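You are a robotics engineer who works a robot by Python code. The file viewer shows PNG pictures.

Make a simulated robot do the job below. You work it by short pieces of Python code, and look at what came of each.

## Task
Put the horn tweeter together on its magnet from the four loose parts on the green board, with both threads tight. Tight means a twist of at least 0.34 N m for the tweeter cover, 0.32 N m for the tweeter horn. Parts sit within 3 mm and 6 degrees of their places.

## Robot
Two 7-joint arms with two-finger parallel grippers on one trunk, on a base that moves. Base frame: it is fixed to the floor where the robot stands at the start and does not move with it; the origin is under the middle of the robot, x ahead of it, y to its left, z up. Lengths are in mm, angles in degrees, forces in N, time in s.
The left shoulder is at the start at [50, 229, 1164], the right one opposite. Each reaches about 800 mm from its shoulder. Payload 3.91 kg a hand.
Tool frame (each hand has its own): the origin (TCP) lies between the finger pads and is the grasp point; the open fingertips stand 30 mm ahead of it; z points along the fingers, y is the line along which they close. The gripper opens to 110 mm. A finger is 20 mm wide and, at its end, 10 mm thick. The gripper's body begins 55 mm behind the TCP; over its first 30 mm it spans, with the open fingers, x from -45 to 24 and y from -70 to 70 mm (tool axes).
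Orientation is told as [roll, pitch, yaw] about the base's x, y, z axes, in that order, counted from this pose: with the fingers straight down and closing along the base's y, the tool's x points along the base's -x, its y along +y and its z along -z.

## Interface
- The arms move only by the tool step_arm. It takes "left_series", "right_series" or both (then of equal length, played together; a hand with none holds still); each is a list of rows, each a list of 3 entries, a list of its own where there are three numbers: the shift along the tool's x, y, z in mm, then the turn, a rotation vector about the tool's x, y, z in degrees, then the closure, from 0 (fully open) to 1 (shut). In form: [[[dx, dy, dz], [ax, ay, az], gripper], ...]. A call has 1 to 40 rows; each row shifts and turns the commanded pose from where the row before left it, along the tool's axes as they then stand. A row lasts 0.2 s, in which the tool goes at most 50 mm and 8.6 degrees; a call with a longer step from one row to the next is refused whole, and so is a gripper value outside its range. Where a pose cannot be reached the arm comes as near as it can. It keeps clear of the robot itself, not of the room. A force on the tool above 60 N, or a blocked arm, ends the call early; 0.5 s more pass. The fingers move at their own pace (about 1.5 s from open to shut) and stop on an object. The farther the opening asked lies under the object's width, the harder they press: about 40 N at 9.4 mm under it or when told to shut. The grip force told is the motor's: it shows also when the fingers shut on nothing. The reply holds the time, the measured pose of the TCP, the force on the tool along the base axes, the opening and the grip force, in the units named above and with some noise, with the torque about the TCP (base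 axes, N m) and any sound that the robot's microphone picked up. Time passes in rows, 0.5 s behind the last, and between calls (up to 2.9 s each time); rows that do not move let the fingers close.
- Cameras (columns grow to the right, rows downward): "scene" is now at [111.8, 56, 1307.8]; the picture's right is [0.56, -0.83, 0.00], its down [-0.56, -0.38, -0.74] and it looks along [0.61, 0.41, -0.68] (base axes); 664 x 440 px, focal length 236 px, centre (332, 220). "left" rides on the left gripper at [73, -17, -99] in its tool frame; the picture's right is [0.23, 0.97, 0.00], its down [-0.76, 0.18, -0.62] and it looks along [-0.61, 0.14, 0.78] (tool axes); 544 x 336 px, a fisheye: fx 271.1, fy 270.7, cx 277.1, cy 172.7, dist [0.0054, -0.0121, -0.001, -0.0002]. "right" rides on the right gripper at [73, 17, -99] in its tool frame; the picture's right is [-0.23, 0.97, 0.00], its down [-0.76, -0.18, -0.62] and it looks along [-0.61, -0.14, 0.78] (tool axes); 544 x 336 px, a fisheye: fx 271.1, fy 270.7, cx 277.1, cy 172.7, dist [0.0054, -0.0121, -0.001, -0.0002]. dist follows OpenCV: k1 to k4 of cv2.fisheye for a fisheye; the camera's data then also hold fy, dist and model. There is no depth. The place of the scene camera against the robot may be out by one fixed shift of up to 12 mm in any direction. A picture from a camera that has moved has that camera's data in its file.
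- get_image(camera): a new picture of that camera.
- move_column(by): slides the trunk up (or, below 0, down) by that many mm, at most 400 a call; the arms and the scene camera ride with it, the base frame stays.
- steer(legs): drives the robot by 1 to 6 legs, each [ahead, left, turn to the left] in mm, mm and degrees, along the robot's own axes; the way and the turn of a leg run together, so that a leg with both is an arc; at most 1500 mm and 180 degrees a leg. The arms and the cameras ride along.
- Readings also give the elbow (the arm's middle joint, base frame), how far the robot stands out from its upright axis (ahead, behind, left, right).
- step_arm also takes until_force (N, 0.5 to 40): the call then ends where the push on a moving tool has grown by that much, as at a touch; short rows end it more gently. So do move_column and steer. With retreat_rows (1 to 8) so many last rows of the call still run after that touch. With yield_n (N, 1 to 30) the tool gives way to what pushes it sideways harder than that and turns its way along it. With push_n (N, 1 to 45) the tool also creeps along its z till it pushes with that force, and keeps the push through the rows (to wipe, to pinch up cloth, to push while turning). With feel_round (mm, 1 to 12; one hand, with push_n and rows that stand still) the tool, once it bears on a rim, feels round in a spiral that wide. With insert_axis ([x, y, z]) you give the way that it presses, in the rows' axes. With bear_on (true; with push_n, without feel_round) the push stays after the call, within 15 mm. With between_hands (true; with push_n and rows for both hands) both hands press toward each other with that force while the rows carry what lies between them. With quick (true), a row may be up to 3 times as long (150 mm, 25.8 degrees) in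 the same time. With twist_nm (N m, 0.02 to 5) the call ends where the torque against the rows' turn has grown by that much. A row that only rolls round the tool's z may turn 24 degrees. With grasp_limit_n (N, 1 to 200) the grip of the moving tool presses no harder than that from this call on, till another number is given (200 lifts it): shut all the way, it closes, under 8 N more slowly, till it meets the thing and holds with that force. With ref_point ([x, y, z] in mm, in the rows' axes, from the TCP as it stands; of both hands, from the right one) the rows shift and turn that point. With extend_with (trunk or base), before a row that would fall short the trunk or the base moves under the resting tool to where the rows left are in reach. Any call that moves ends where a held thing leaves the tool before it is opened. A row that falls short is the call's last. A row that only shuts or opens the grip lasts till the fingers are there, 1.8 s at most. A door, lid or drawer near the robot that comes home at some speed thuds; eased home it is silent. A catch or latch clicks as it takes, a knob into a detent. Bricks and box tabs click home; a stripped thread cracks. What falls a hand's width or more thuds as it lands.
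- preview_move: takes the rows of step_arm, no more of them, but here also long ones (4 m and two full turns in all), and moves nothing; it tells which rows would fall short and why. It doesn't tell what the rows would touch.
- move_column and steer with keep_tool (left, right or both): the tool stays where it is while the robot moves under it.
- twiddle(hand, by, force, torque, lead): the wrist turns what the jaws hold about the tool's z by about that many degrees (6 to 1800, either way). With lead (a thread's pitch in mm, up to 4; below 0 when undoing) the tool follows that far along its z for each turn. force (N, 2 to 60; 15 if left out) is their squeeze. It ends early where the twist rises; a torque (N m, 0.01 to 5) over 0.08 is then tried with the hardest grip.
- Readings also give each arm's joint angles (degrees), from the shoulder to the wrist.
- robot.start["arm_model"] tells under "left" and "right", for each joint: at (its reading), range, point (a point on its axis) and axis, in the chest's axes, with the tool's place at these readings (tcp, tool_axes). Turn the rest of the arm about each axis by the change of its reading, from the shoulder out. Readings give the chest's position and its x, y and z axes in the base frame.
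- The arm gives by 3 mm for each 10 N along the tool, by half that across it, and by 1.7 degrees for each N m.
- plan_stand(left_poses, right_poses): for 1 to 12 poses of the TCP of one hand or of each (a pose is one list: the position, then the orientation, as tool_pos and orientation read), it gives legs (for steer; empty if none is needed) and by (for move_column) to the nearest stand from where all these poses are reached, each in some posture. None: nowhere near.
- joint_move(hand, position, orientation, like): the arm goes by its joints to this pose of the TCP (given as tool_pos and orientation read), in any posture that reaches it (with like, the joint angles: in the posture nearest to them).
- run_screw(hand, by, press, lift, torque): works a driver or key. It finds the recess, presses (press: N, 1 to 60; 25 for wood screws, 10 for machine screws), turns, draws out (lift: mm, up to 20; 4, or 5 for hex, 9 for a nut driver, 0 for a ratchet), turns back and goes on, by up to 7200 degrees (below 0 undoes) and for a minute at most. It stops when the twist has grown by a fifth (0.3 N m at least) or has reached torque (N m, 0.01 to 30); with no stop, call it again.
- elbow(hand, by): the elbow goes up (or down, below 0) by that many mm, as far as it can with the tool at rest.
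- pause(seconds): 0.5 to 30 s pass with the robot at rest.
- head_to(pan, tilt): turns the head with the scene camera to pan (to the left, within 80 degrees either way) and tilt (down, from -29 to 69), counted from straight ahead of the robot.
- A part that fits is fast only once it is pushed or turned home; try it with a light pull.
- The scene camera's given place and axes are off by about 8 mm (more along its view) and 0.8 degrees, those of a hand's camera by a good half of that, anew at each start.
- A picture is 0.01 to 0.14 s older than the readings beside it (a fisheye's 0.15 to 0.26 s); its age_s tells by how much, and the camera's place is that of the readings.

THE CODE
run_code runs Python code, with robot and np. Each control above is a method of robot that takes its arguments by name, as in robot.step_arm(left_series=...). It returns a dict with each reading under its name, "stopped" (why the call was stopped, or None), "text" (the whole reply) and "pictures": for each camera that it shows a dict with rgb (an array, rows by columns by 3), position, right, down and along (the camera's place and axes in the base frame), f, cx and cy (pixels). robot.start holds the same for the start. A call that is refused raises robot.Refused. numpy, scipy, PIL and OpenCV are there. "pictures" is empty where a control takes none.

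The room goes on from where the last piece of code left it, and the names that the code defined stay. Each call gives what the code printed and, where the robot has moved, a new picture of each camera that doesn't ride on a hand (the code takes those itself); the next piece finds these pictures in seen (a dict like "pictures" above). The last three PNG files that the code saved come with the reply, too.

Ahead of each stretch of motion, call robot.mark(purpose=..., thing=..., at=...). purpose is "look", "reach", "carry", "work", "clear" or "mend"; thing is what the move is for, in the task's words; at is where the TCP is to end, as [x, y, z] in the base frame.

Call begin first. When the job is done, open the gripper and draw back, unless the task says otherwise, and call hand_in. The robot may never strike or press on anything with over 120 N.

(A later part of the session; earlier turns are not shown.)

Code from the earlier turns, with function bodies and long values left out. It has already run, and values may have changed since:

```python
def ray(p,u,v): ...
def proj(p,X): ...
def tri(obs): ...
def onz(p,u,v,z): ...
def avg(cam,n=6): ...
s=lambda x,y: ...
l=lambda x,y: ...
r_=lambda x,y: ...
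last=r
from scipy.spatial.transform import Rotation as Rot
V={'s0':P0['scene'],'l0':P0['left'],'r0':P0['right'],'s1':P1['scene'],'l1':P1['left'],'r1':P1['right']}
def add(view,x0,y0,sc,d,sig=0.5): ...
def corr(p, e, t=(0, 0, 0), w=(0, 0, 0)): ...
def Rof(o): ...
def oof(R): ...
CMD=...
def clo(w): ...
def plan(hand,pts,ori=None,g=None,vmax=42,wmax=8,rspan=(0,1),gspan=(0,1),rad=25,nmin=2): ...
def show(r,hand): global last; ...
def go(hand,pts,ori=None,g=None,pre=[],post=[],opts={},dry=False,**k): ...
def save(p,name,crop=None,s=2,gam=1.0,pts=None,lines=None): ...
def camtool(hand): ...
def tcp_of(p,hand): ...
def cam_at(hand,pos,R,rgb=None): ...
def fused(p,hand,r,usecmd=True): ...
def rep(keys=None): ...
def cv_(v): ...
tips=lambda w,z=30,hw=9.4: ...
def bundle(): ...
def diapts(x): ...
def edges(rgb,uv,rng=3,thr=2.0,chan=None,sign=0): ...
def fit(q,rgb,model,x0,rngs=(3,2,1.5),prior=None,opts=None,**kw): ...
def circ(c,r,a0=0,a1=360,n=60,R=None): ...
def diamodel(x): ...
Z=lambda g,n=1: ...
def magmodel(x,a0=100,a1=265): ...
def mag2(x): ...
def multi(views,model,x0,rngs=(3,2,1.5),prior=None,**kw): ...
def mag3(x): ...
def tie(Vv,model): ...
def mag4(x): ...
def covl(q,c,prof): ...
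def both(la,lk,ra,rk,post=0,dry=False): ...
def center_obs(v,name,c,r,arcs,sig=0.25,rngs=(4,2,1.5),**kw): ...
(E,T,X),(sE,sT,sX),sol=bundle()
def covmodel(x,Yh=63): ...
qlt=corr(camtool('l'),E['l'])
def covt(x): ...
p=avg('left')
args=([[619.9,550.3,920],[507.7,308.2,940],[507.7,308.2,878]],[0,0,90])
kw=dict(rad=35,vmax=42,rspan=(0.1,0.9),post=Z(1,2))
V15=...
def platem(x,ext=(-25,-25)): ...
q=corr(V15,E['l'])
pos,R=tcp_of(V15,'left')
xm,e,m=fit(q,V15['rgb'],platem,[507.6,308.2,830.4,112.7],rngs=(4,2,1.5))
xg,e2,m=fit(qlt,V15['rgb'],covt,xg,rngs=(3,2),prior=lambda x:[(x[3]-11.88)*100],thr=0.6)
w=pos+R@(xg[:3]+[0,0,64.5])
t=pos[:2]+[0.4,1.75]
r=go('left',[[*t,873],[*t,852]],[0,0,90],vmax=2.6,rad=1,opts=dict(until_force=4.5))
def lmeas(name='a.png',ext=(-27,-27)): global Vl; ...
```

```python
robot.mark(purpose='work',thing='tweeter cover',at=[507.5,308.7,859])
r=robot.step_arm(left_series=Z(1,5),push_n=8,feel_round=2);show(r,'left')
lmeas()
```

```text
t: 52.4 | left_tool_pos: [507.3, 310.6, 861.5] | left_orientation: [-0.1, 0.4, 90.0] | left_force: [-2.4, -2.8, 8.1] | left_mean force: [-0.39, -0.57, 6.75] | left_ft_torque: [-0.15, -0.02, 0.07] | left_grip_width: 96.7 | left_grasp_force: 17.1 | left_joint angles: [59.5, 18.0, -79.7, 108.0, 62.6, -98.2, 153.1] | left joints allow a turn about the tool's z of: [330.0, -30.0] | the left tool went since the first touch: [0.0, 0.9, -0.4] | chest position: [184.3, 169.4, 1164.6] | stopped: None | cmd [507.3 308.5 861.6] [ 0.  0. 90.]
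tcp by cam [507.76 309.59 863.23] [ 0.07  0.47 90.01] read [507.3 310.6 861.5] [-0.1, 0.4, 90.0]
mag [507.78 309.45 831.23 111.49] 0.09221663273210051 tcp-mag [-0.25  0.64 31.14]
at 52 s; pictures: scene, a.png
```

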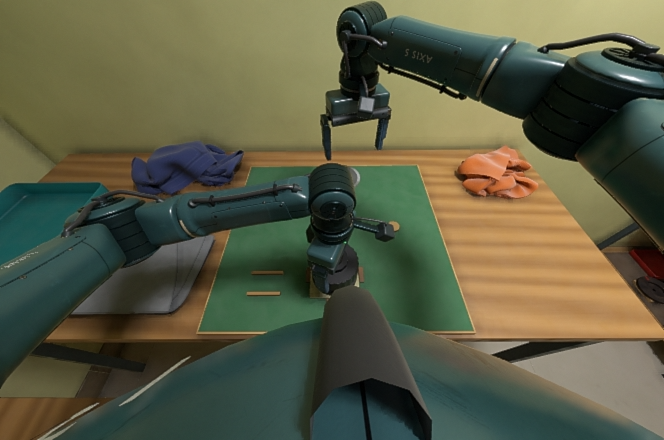

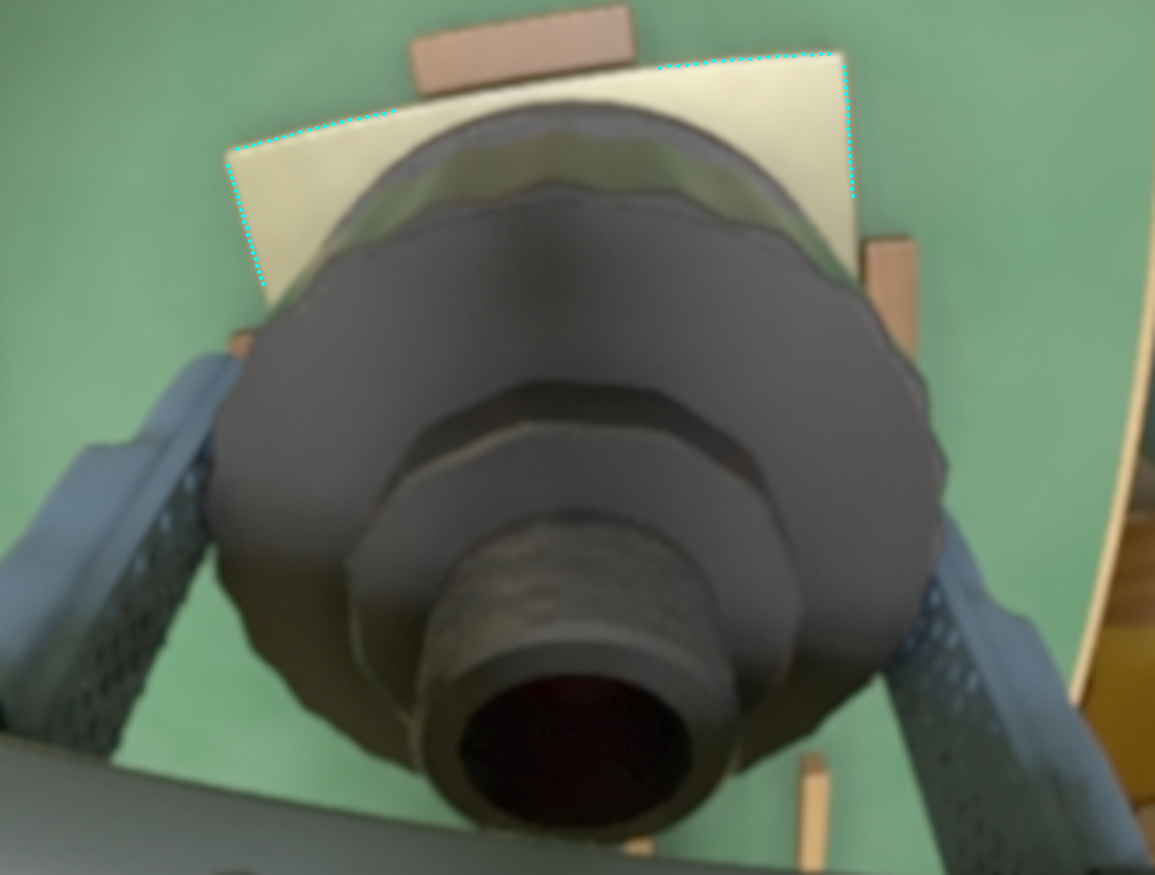

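```python
robot.mark(purpose='work',thing='tweeter cover',at=[507.5,309.3,859])
steps=[8,14]+[20]*14+[12,6]
rows=[[[0,0,0],[0,0,a],1.0] for a in steps];rows[0][0]=[0.4,0.25,0]
r=robot.step_arm(left_series=rows,push_n=5,twist_nm=0.28);show(r,'left')
lmeas()
```

```text
t: 56.5 | left_tool_pos: [505.5, 310.1, 859.2] | left_orientation: [0.0, 0.0, 131.1] | left_force: [-2.6, -1.6, 4.4] | left_ft_torque: [0.09, -0.04, 0.05] | left_grip_width: 96.7 | left_grasp_force: 17.2 | left_joint angles: [83.1, 16.9, -104.7, 108.0, 78.3, -76.3, -157.6] | left joints allow a turn about the tool's z of: [10.0, -350.0] | chest position: [184.4, 169.5, 1164.6] | stopped: None | cmd [507.3 308.5 861.6] [ 0.  0. 90.]
tcp by cam [505.87 309.66 859.17] [ -0.04   0.02 131.09] read [505.5 310.1 859.2] [0.0, 0.0, 131.1]
mag [505.65 309.3  829.57 112.33] 0.01968680602668619 tcp-mag [ 0.03  0.58 29.62]
at 56 s; pictures: scene, a.png
```

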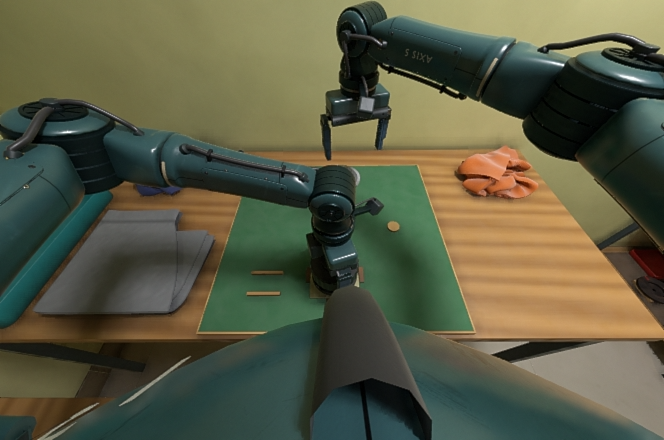

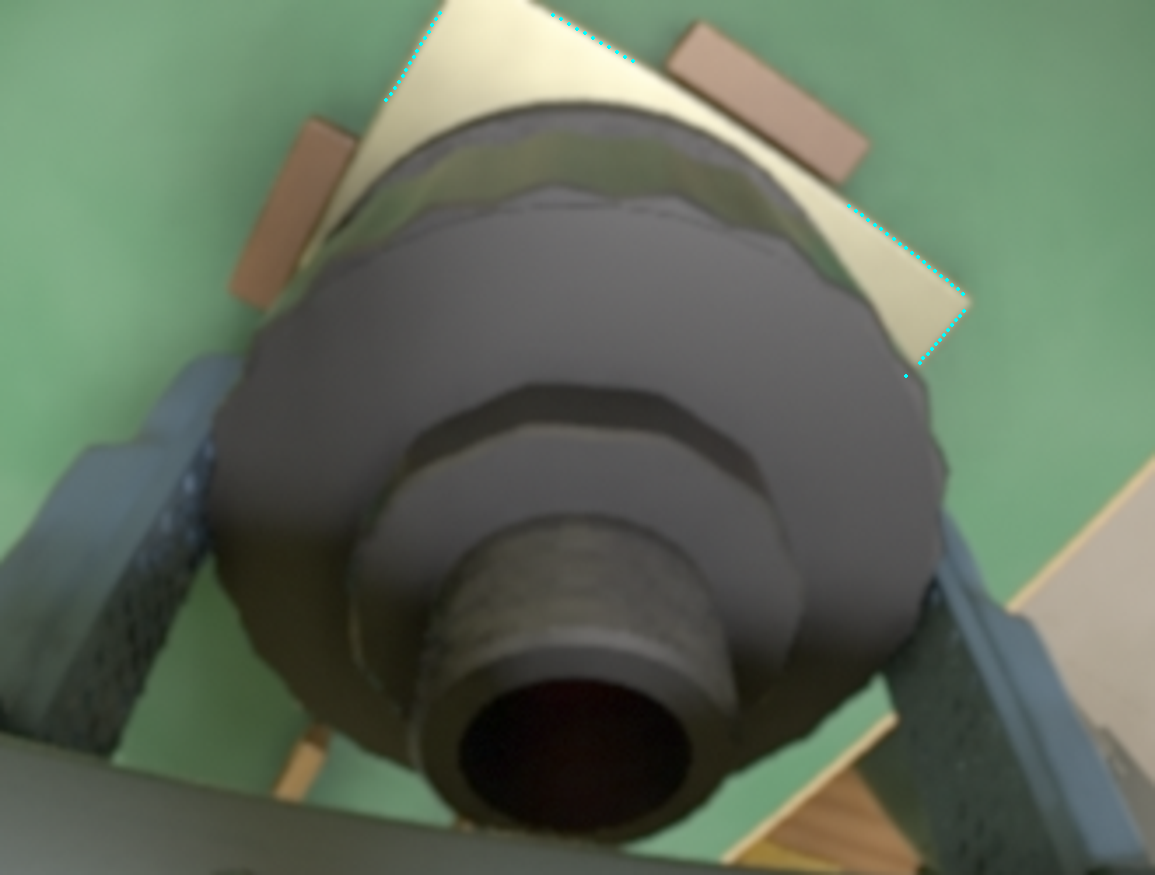

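```python
def roll(total,rate,g):
    n=int(np.ceil(abs(total)/rate))+1;w=np.ones(n);w[0]=w[-1]=0.5
    return [[[0,0,0],[0,0,float(total*x/w.sum())],float(g)] for x in w]
def regrip(hand,back,force,shift=(0,0,0),op=0.0):
    rows=Z(op)+roll(-back,23.5,op)+Z(1)
    if np.any(shift):
        R=Rof(last[hand+'_orientation']);rows=Z(op)+[[(R.T@np.array(shift,float)).tolist(),[0,0,-8],op]]+roll(-(back-8),23.5,op)+Z(1)
    r=robot.step_arm(**{hand+'_series':rows},grasp_limit_n=force);show(r,hand);return r
robot.mark(purpose='work',thing='tweeter cover',at=[506.5,309.3,857])
r=regrip('left',318,16)
lmeas()
```

```text
t: 61.9 | left_tool_pos: [508.3, 312.5, 858.3] | left_orientation: [0.1, -0.1, 88.8] | left_force: [0.5, 0.1, -1.0] | left_ft_torque: [-0.01, -0.01, 0.0] | left_grip_width: 96.2 | left_grasp_force: 15.8 | left_joint angles: [51.7, 16.2, -72.3, 107.7, 55.8, -104.7, 147.8] | left joints allow a turn about the tool's z of: [330.0, -30.0] | chest position: [184.0, 168.8, 1165.5] | stopped: None | cmd [507.3 308.5 861.6] [ 0.  0. 90.]
tcp by cam [506.88 311.99 858.9 ] [ 0.19 -0.19 88.76] read [508.3 312.5 858.3] [0.1, -0.1, 88.8]
mag [507.72 310.16 831.45 112.76] 0.08746002192953226 tcp-mag [-0.13  2.08 27.15]
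at 62 s; pictures: scene, a.png
```

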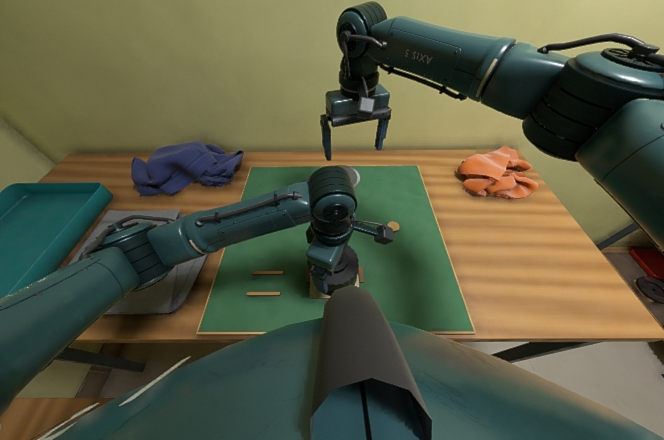

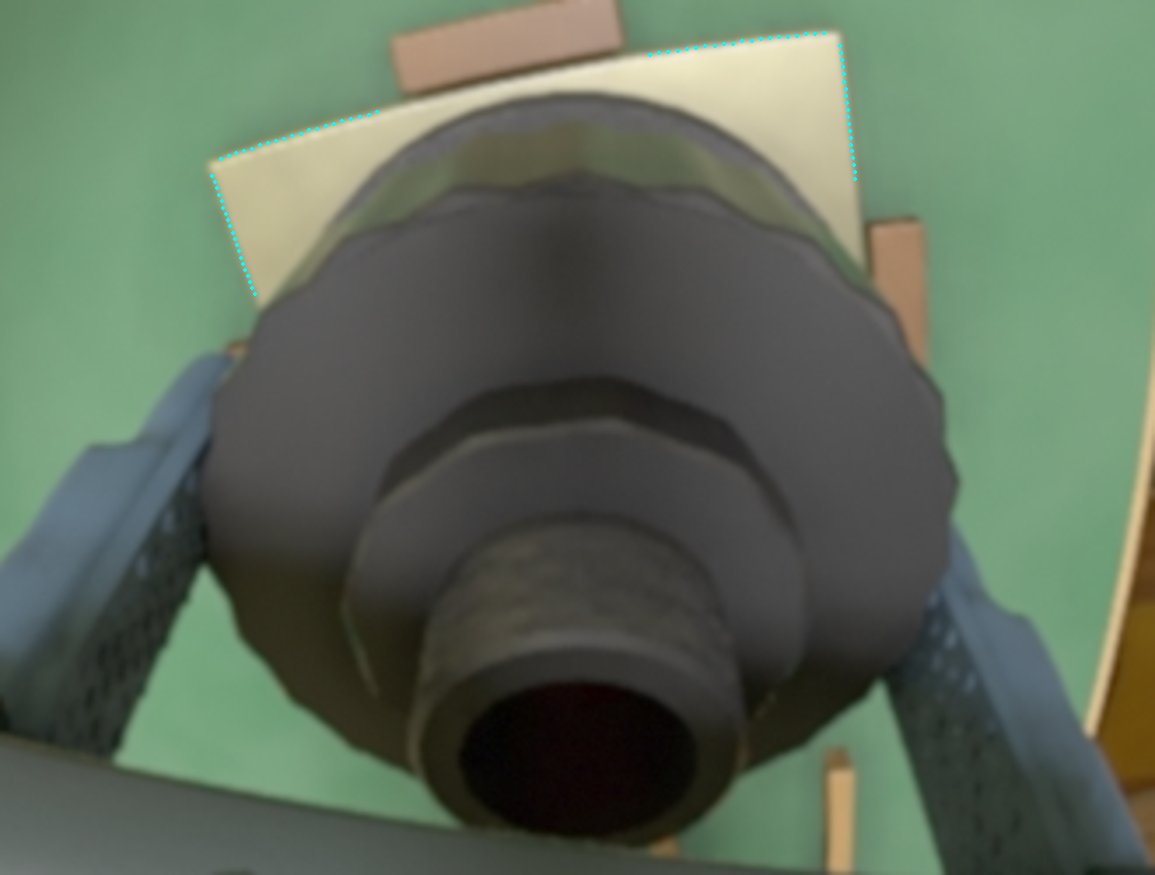

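```python
def covt2(x): return [circ(x[:3],x[3],-120,100),circ([x[0],x[1],x[2]+x[4]],x[5],115,140,30),circ([x[0],x[1],x[2]+x[4]],x[5],200,240,40),circ([x[0],x[1],x[2]+x[4]],x[5],-65,65,100)]
def covpos(p,x0):
    x,e2,m=fit(qlt,p['rgb'],covt2,x0,rngs=(4,3,2),prior=lambda x:[(x[3]-11.88)*100,(x[4]-33.67)*100,(x[5]-48.72)*100],thr=0.6);return x
print(covpos(V15,xg));xg2=covpos(Vl,[1.8,0,-34.5,11.88,33.67,48.72]);print(xg2)
robot.mark(purpose='work',thing='tweeter cover',at=[507.5,310,856])
try:
    r=robot.step_arm(left_series=roll(318,16,1),push_n=3,twist_nm=0.2,grasp_limit_n=6.5,ref_point=[float(np.clip(xg2[0],0,2)),0,0]);show(r,'left');lmeas()
except robot.Refused as ex: print('refused',ex)
```

```text
[  0.87   0.03 -33.55  11.88  33.97  48.72]
[  2.08   0.28 -35.39  11.88  33.67  48.72]
t: 66.5 | left_tool_pos: [505.8, 311.1, 855.4] | left_orientation: [0.1, 0.0, 130.8] | left_force: [-1.3, 0.0, 4.0] | left_ft_torque: [-0.01, -0.07, 0.06] | left_grip_width: 96.3 | left_grasp_force: 8.5 | left_joint angles: [80.6, 17.5, -102.9, 108.0, 76.5, -78.0, -158.4] | left joints allow a turn about the tool's z of: [10.0, -350.0] | chest position: [183.8, 168.7, 1165.5] | stopped: None | cmd [507.3 308.5 861.6] [ 0.  0. 90.]
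tcp by cam [504.8  310.27 856.74] [  0.05   0.06 130.84] read [505.8 311.1 855.4] [0.1, 0.0, 130.8]
mag [506.25 309.03 830.35 109.48] 0.0910722140612083 tcp-mag [-0.95  1.65 25.72]
at 67 s; pictures: scene, a.png
```

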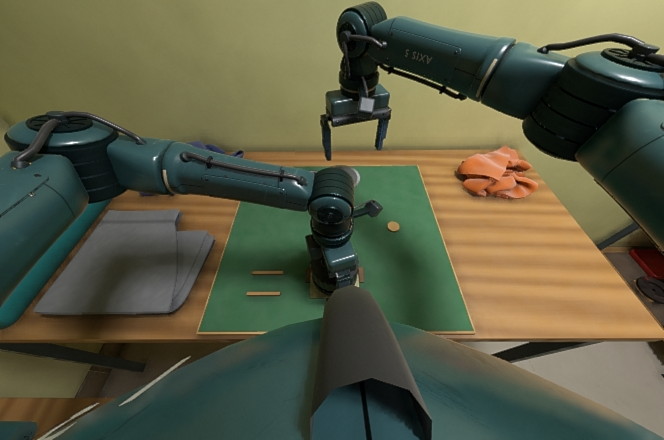

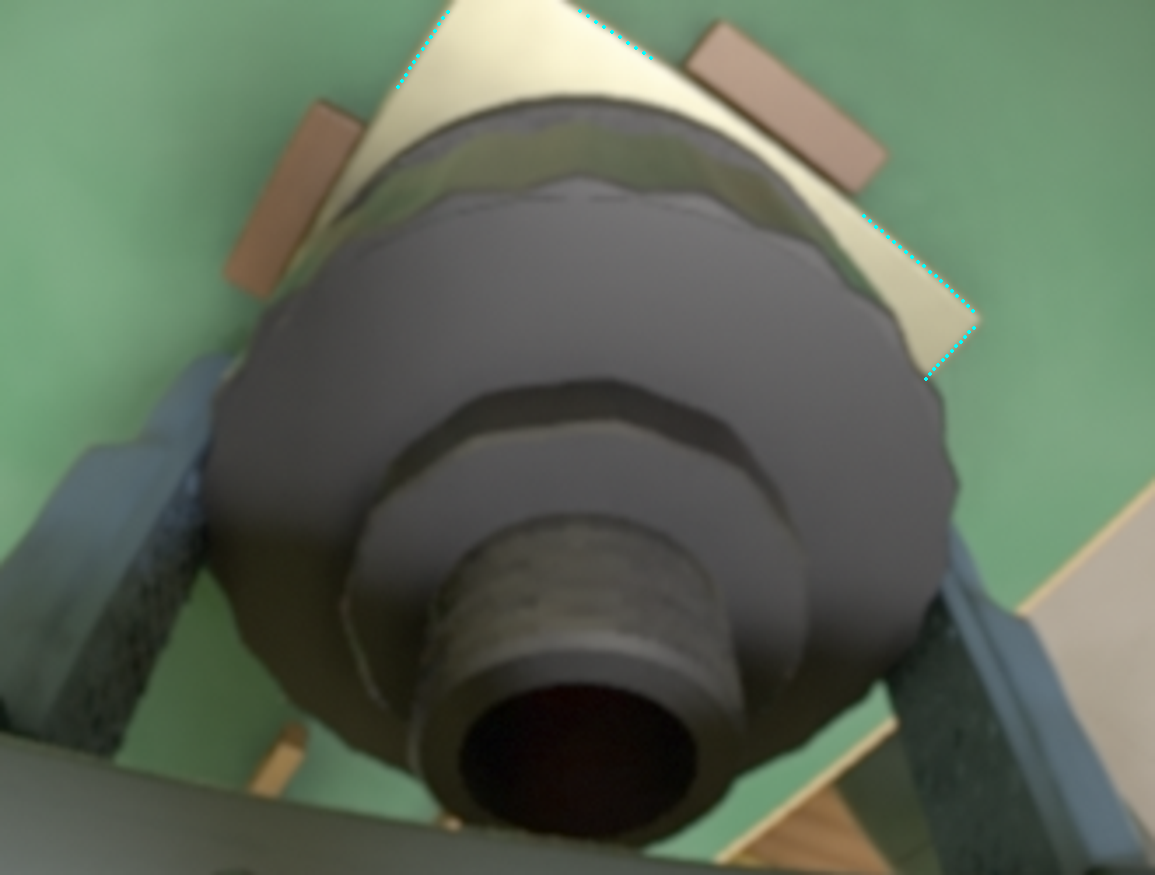

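```python
robot.mark(purpose='work',thing='tweeter cover',at=[507,309,856])
r=regrip('left',318,9,shift=(0.6,-2.5,1.5))
lmeas();xg2=covpos(Vl,[0.8,0,-34,11.88,33.67,48.72]);print(xg2)
```

```text
t: 71.9 | left_tool_pos: [508.0, 309.5, 855.0] | left_orientation: [-0.1, 0.1, 88.9] | left_force: [2.1, -0.1, -0.3] | left_ft_torque: [0.0, -0.14, 0.0] | left_grip_width: 96.7 | left_grasp_force: 6.3 | left_joint angles: [52.3, 16.2, -73.1, 107.7, 56.2, -103.9, 148.7] | left joints allow a turn about the tool's z of: [330.0, -30.0] | chest position: [185.0, 170.5, 1165.0] | stopped: None | cmd [507.3 308.5 861.6] [ 0.  0. 90.]
tcp by cam [506.72 308.21 857.03] [-0.1   0.11 88.94] read [508.  309.5 855. ] [-0.1, 0.1, 88.9]
mag [507.57 309.53 830.25 112.68] 0.09847369421751635 tcp-mag [-0.21 -0.68 25.77]
[ -0.5    0.15 -35.04  11.88  33.67  48.72]
at 72 s; pictures: scene, a.png
```

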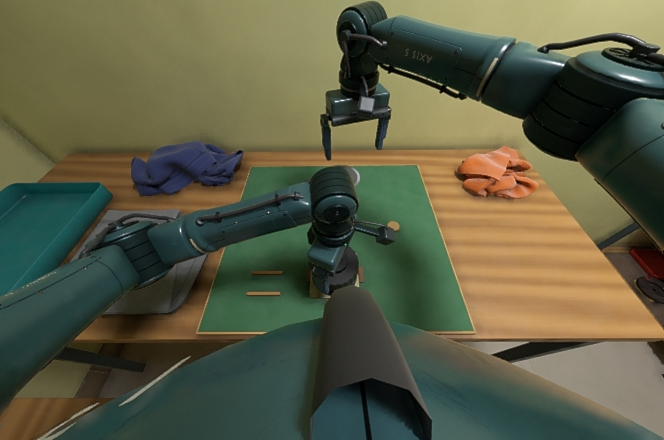

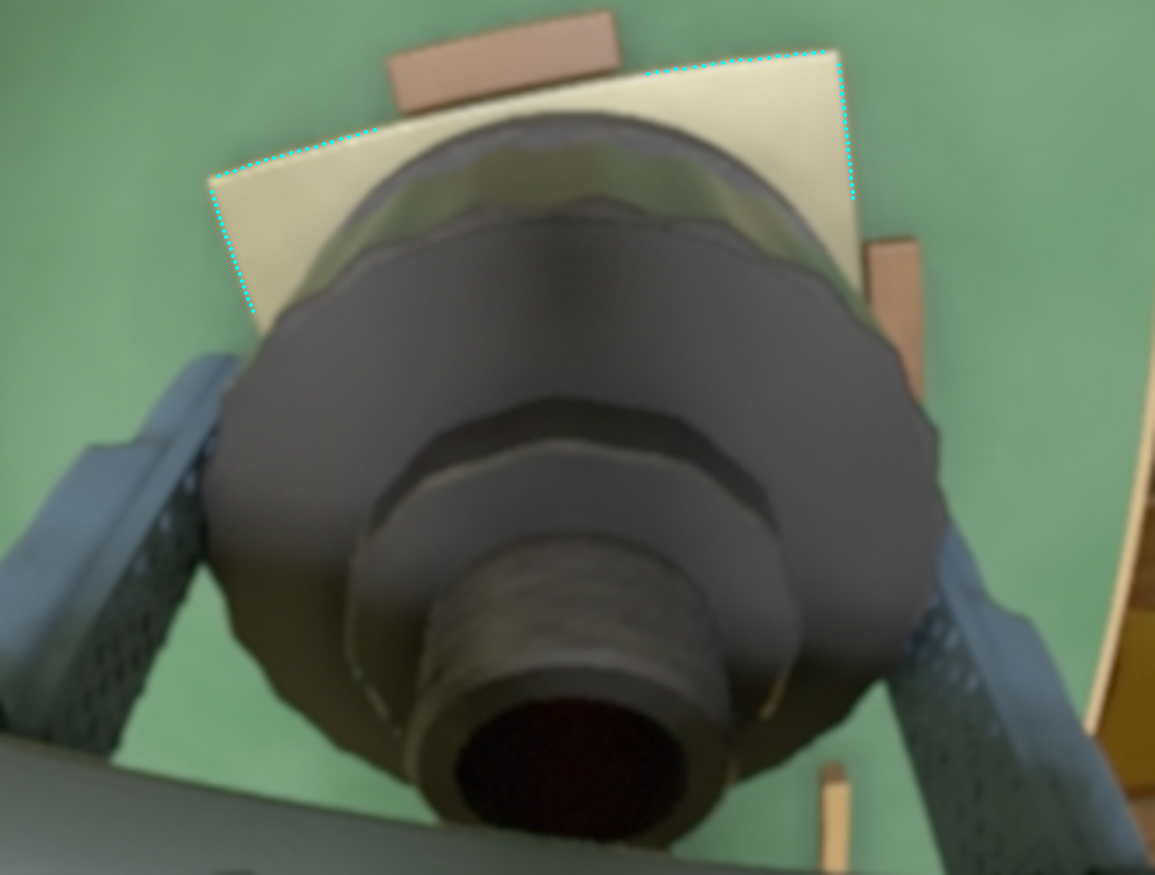

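```python
robot.mark(purpose='work',thing='tweeter cover',at=[507.3,309,854])
r=robot.step_arm(left_series=roll(318,15,1),push_n=3,twist_nm=0.2,grasp_limit_n=8);show(r,'left');lmeas()
```

```text
t: 76.9 | left_tool_pos: [506.2, 309.5, 854.2] | left_orientation: [-0.2, 0.0, 130.7] | left_force: [4.1, 0.5, 2.4] | left_ft_torque: [-0.03, 0.03, 0.06] | left_grip_width: 96.6 | left_grasp_force: 6.9 | left_joint angles: [80.9, 16.9, -103.6, 107.6, 76.4, -77.5, -158.2] | left joints allow a turn about the tool's z of: [10.0, -350.0] | chest position: [184.9, 170.5, 1165.0] | stopped: None | cmd [507.3 308.5 861.6] [ 0.  0. 90.]
tcp by cam [506.72 309.04 853.75] [ -0.13   0.01 130.65] read [506.2 309.5 854.2] [-0.2, 0.0, 130.7]
mag [509.41 310.8  831.63 108.65] 0.01060746642949116 tcp-mag [-2.95 -1.53 22.34]
at 77 s; pictures: scene, a.png
```

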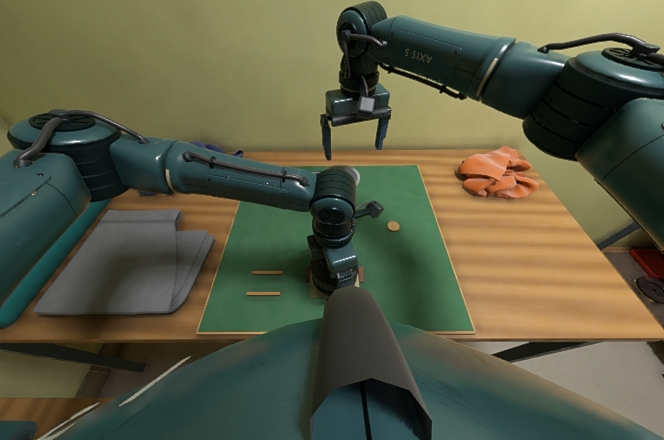

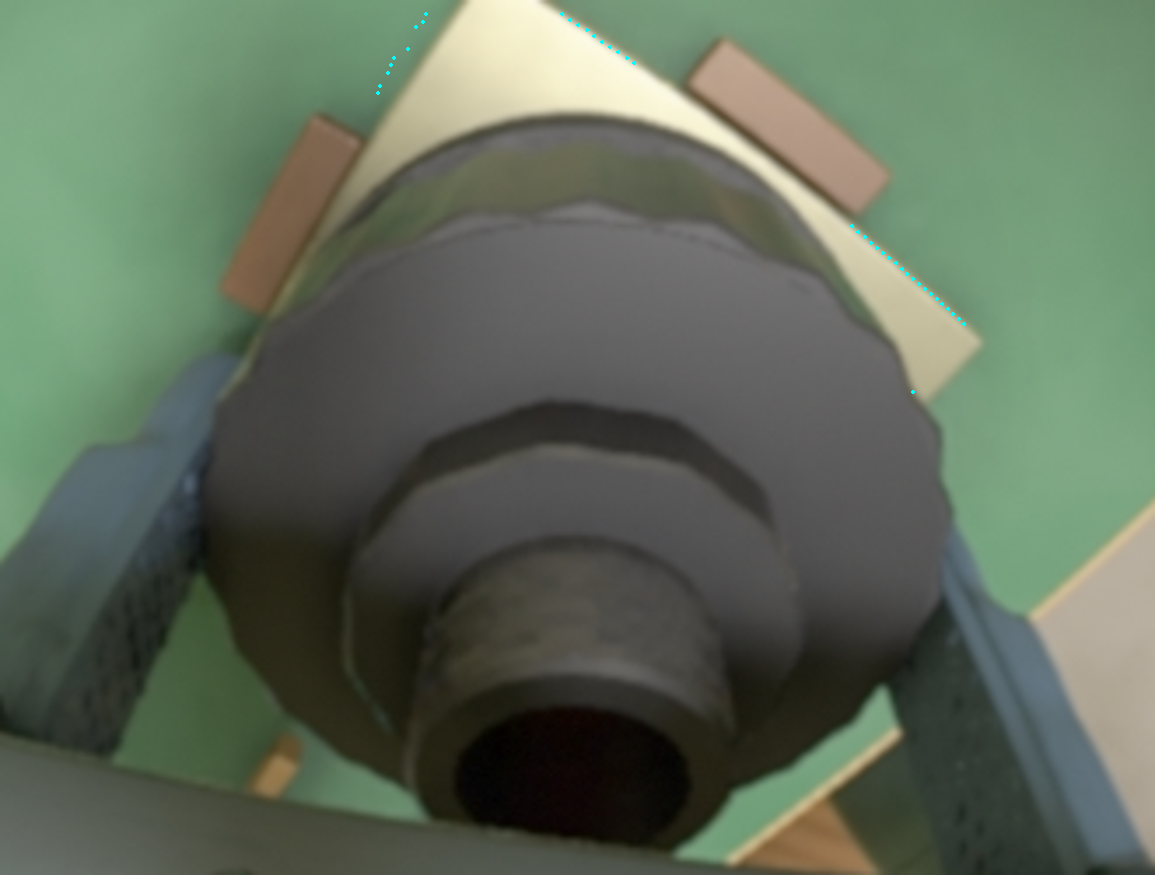

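```python
robot.mark(purpose='work',thing='tweeter cover',at=[507.5,309.3,854])
r=regrip('left',318,9,shift=(0.8,0.3,2.5))
lmeas('b.png');xg2=covpos(Vl,[0,0,-34.5,11.88,33.67,48.72]);print(xg2)
if np.abs(xg2[:2]).max()<1.8:
    r=robot.step_arm(left_series=roll(318,13,1),push_n=3,twist_nm=0.2,grasp_limit_n=8);show(r,'left');lmeas()
```

```text
t: 82.3 | left_tool_pos: [507.2, 310.1, 854.7] | left_orientation: [0.0, -0.1, 89.1] | left_force: [0.0, 0.0, 0.2] | left_ft_torque: [-0.07, 0.06, 0.01] | left_grip_width: 96.9 | left_grasp_force: 9.0 | left_joint angles: [52.9, 16.3, -73.9, 107.5, 56.7, -103.3, 149.0] | left joints allow a turn about the tool's z of: [330.0, -30.0] | chest position: [184.7, 170.5, 1165.3] | stopped: None | cmd [507.3 308.5 861.6] [ 0.  0. 90.]
tcp by cam [507.35 309.88 856.04] [ 0.01  0.05 89.09] read [507.2 310.1 854.7] [0.0, -0.1, 89.1]
mag [507.56 310.33 830.95 112.71] 0.09703368993479171 tcp-mag [-0.29 -0.34 24.42]
[ -0.08   0.26 -34.72  11.88  33.67  48.72]
t: 84.9 | left_tool_pos: [507.6, 309.3, 852.5] | left_orientation: [-0.1, 0.0, -20.1] | left_force: [-2.3, 0.4, -0.2] | left_ft_torque: [0.01, 0.05, -0.23] | left_grip_width: 96.3 | left_grasp_force: 6.1 | left_joint angles: [64.9, 18.2, -86.7, 107.4, 65.9, -92.6, 45.7] | left joints allow a turn about the tool's z of: [220.0, -140.0] | chest position: [184.6, 170.6, 1165.2] | stopped in row 11 (left hand): the torque grew by the amount asked; the commanded pose is now the measured one | stopped: stopped in row 11 (left hand): the torque grew by the amount asked; the commanded pose is now the measured one | cmd [507.3 308.5 861.6] [ 0.  0. 90.]
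tcp by cam [507.22 308.36 854.96] [ -0.     0.03 -20.28] read [507.6 309.3 852.5] [-0.1, 0.0, -20.1]
mag [509.   308.09 830.33  22.91] 0.016695616428706123 tcp-mag [-1.59  0.74 23.41]
at 85 s; pictures: scene, b.png, a.png
```

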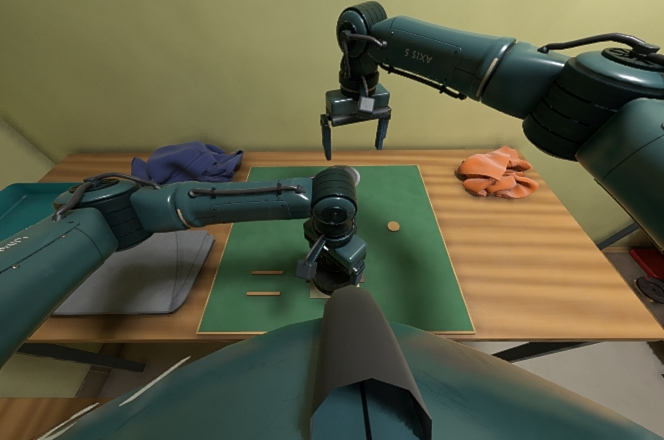

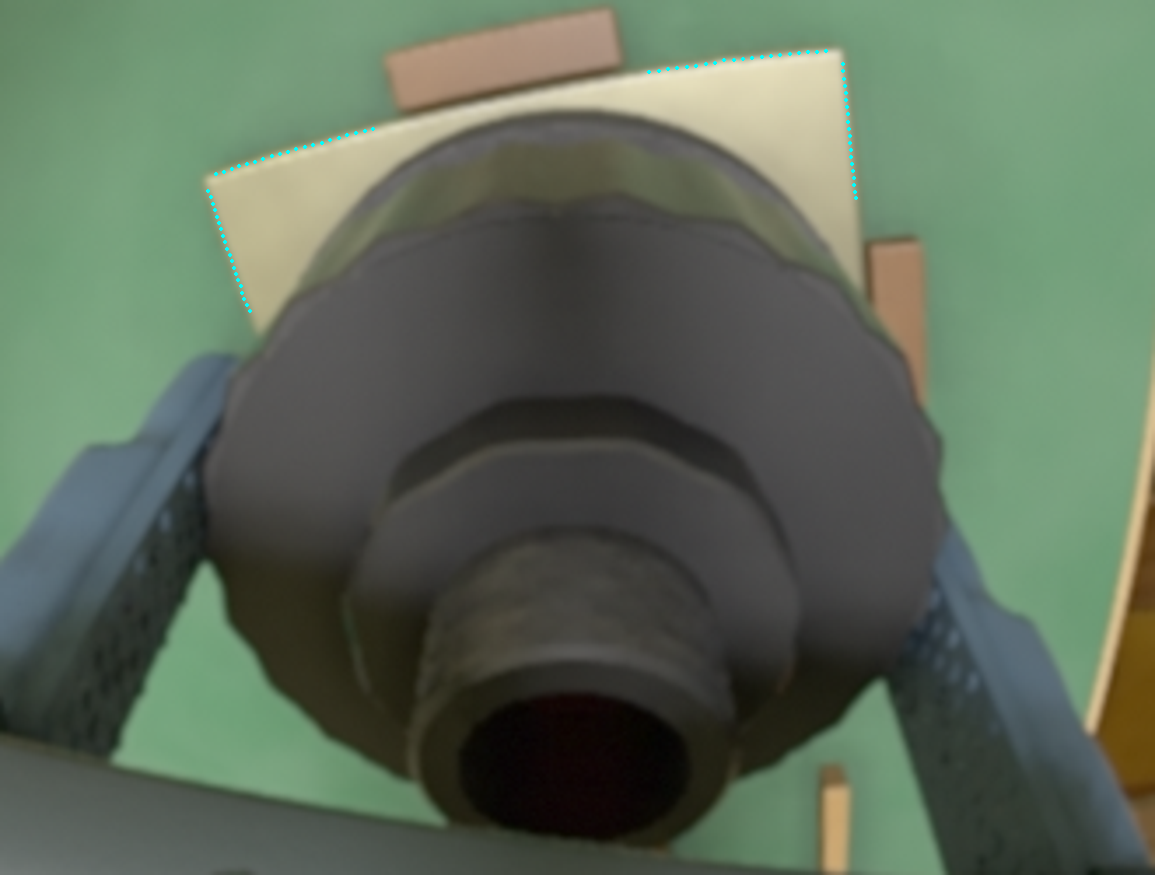

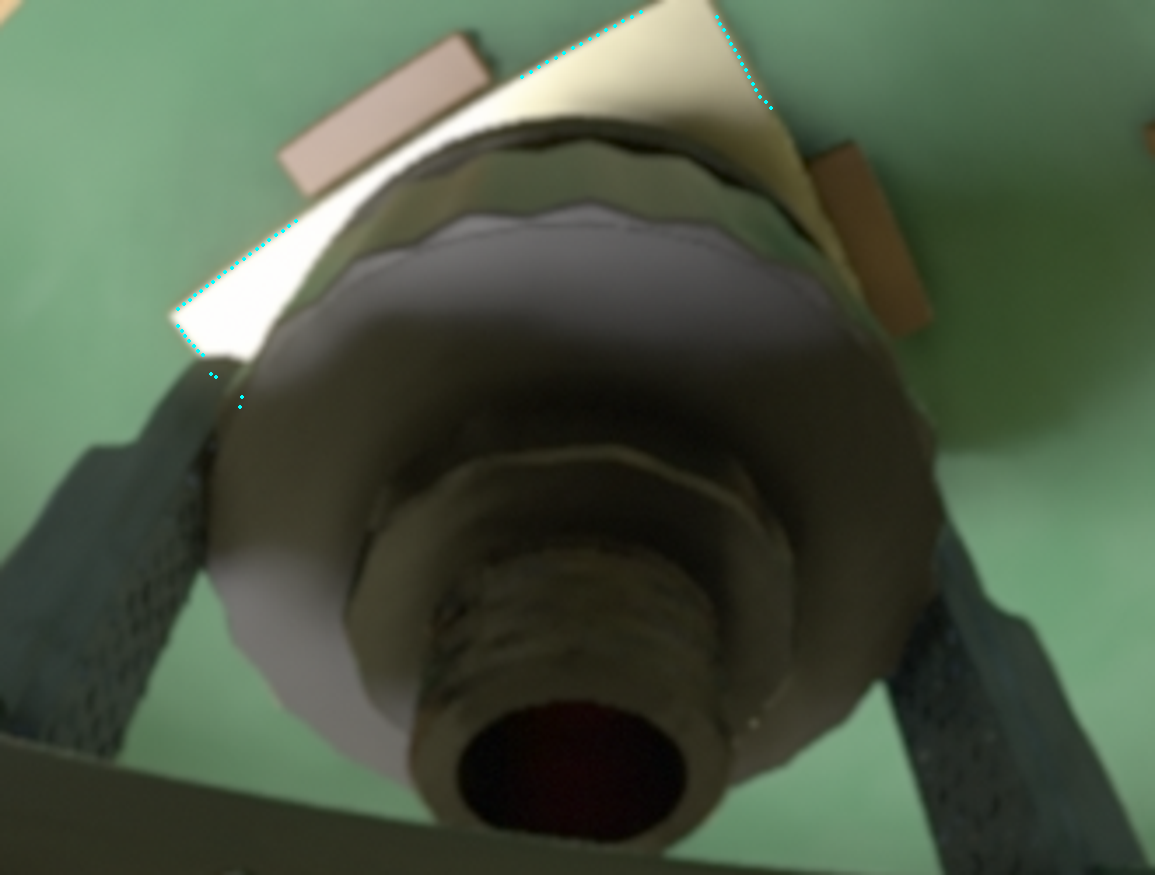

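```python
robot.mark(purpose='work',thing='tweeter cover',at=[507.5,309,853.7])
r=robot.step_arm(left_series=Z(1,1)+[[[0,0,0],[0,0,0.4],1.0]]*10+Z(1,2),twist_nm=0.6,grasp_limit_n=20);show(r,'left')
```

```text
t: 88.4 | left_tool_pos: [507.6, 309.4, 852.5] | left_orientation: [0.1, 0.0, -23.1] | left_force: [-1.4, -0.3, 0.1] | left_mean force: [-0.78, -0.62, -0.36] | left_ft_torque: [0.0, 0.01, 0.36] | left_grip_width: 95.6 | left_grasp_force: 18.7 | left_joint angles: [65.1, 18.3, -86.9, 107.4, 66.1, -92.4, 42.9] | left joints allow a turn about the tool's z of: [220.0, -140.0] | chest position: [184.7, 170.5, 1165.3] | stopped: None | cmd [507.3 308.5 861.6] [ 0.  0. 90.]
at 88 s; pictures: scene
```

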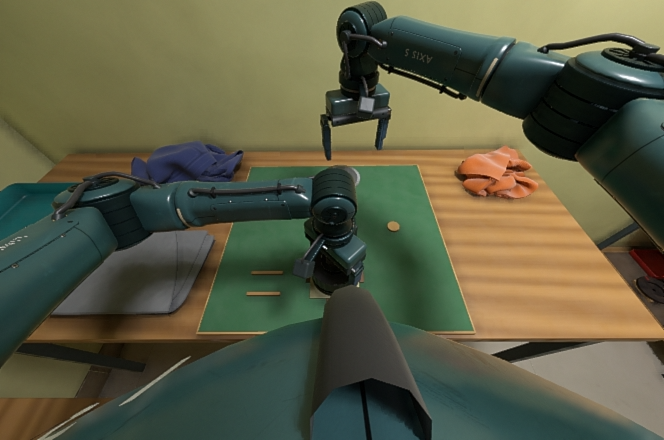

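```python
lmeas('b.png')
robot.mark(purpose='work',thing='tweeter cover',at=[507.5,309,853.7])
r=robot.step_arm(left_series=[[[0,0,0],[0,0,0.5],1.0]]*20,twist_nm=0.15);show(r,'left');lmeas()
```

```text
tcp by cam [505.85 309.46 854.76] [ -0.01   0.1  -23.09] read [507.6 309.4 852.5] [0.1, 0.0, -23.1]
mag [508.3  308.77 830.    22.58] 0.08568264412614672 tcp-mag [-1.58  0.66 23.63]
t: 94.1 | left_tool_pos: [507.8, 309.4, 852.5] | left_orientation: [0.0, 0.2, -29.9] | left_force: [-0.9, 0.1, 0.2] | left_ft_torque: [0.04, 0.0, 0.03] | left_grip_width: 95.6 | left_grasp_force: 19.0 | left_joint angles: [65.7, 18.3, -87.6, 107.3, 66.6, -91.9, 36.2] | left joints allow a turn about the tool's z of: [210.0, -150.0] | chest position: [184.8, 170.5, 1165.3] | stopped in row 15 (left hand): the torque grew by the amount asked; the commanded pose is now the measured one | stopped: stopped in row 15 (left hand): the torque grew by the amount asked; the commanded pose is now the measured one | cmd [507.3 308.5 861.6] [ 0.  0. 90.]
tcp by cam [506.93 308.4  854.84] [ -0.07   0.11 -29.93] read [507.8 309.4 852.5] [0.0, 0.2, -29.9]
mag [508.88 308.03 829.48  22.39] 0.04015259166502527 tcp-mag [-1.52  0.86 24.19]
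at 94 s; pictures: scene, b.png, a.png
```

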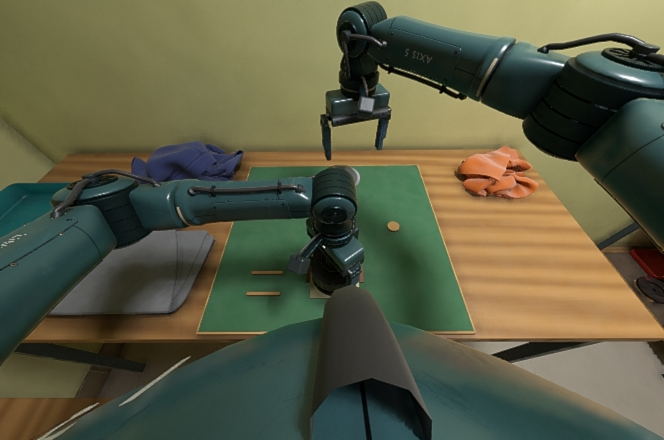

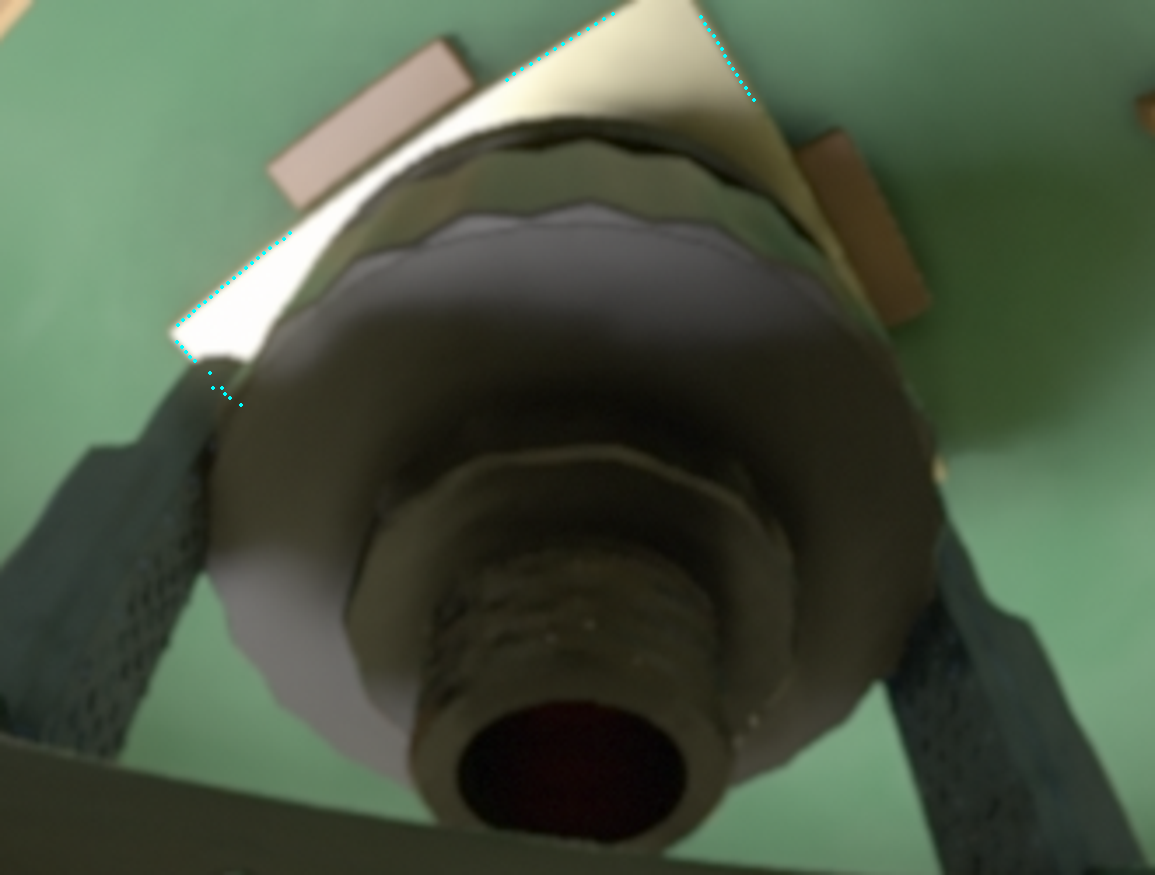

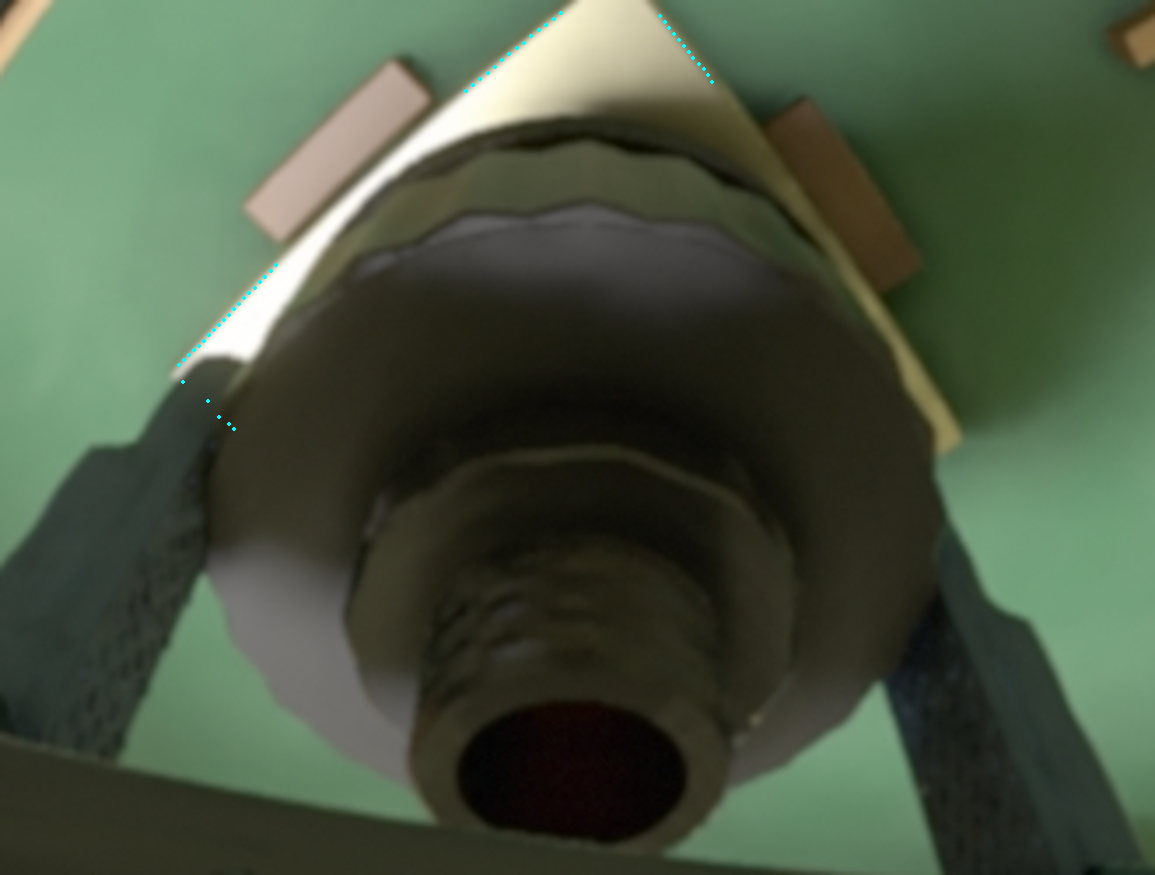

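```python
CMD['left']=[np.array([507.4,309,853.6]),Rof([0,0.12,-29.9]),1.0]
robot.mark(purpose='clear',thing='tweeter cover',at=[390,540,1030])
r=robot.step_arm(left_series=Z(0));CMD['left'][2]=0.0;show(r,'left')
print('right now',r['right_tool_pos'],r['right_orientation'])
qt=corr(camtool('r'),E['r'])
Vr=fused(avg('right'),'right',last,usecmd=False);pos,R=tcp_of(Vr,'right');q=corr(Vr,E['r'])
xh2,e,m=fit(q,Vr['rgb'],lambda x:[circ(x[:3],x[3])],[724.3,381.2,881.2,49.2],rngs=(4,2,1.5),prior=lambda x:(x[2]-881.3)*100);print(xh2,m)
CMD['right']=[pos.copy(),R,0.0]
if np.linalg.norm(xh2[:2]-[724.3,381.2])<3:
    robot.mark(purpose='reach',thing='tweeter horn',at=[float(xh2[0]),float(xh2[1]),885])
    r=both(([[507.4,309,965],[390,540,1030]],[0,0,10],0),dict(rad=45,vmax=48,rspan=(0.25,1)),([[xh2[0],xh2[1],940],[xh2[0],xh2[1],885]],[0,0,32],0),dict(rad=20),post=2)
    if r:
        V16=fused(avg('right'),'right',last);V['l16']=fused(avg('left'),'left',last)
        xg,e,m=fit(qt,V16['rgb'],lambda x:[circ(x[:3],x[3],-70,70),circ(x[:3],x[3],110,250)],[0,0,3.7,49.2],rngs=(5,2,1.5),prior=lambda x:(x[3]-xh2[3])*100);print(xg,m)
        save(V16,'a.png',(110,0,440,250),3.5,0.7,pts=e);save(V['l16'],'b.png',(0,20,170,190),6,0.6)
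```

```text
t: 94.9 | left_tool_pos: [507.8, 309.4, 852.5] | left_orientation: [0.0, 0.1, -29.9] | left_force: [0.3, 0.1, 0.5] | left_mean force: [0.19, 0.14, -0.09] | left_ft_torque: [0.01, 0.03, -0.02] | left_grip_width: 109.8 | left_grasp_force: 0.0 | left_joint angles: [65.8, 18.3, -87.6, 107.4, 66.6, -91.9, 36.2] | left joints allow a turn about the tool's z of: [210.0, -150.0] | chest position: [184.8, 170.5, 1165.3] | stopped: None | cmd [507.4 309.  853.6] [  0.     0.12 -29.9 ]
right now [726.8, 352.1, 985.2] [-0.1, -0.1, 39.8]
tcp by cam [727.68 352.94 986.3 ] [-0.12 -0.05 39.77] read [726.8 352.1 985.2] [-0.1, -0.1, 39.8]
[724.26 381.76 881.3   49.29] 0.10170637794721665
10 every row is in reach
t: 97.4 | left_tool_pos: [389.9, 540.0, 1030.7] | left_orientation: [0.1, -0.1, 10.2] | left_force: [0.0, -0.2, -0.1] | left_mean force: [-0.27, 0.11, -0.18] | left_ft_torque: [-0.01, 0.02, -0.02] | left_grip_width: 109.8 | left_grasp_force: 0.0 | left_joint angles: [83.6, 70.3, -70.1, 131.5, 97.5, -101.8, 49.7] | left joints allow a turn about the tool's z of: [220.0, -120.0] | chest position: [185.7, 170.0, 1163.0] | stopped: None | cmd [ 390.  540. 1030.] [ 0.  0. 10.]
t: 97.4 | right_tool_pos: [723.5, 382.3, 883.3] | right_orientation: [-0.2, 0.0, 32.3] | right_force: [-0.2, -0.9, 0.2] | right_mean force: [-0.04, 0.54, 0.54] | right_ft_torque: [0.0, 0.01, -0.01] | right_grip_width: 108.2 | right_grasp_force: 0.1 | right_joint angles: [80.3, -1.2, -89.8, 43.6, -97.1, 83.4, -144.9] | right joints allow a turn about the tool's z of: [320.0, -20.0] | chest position: [185.7, 170.0, 1163.0] | stopped: None | cmd [724.26 381.76 885.  ] [ 0.  0. 32.]
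tcp by cam [722.86 381.82 884.99] [-0.22 -0.02 32.2 ] read [723.5 382.3 883.3] [-0.2, 0.0, 32.3]
tcp by cam [ 388.01  539.59 1031.73] [-0.01 -0.1  10.21] read [ 389.9  540.  1030.7] [0.1, -0.1, 10.2]
[-0.98 -0.6   2.6  49.29] 0.17162044636016457
at 97 s; pictures: scene, a.png, b.png
```

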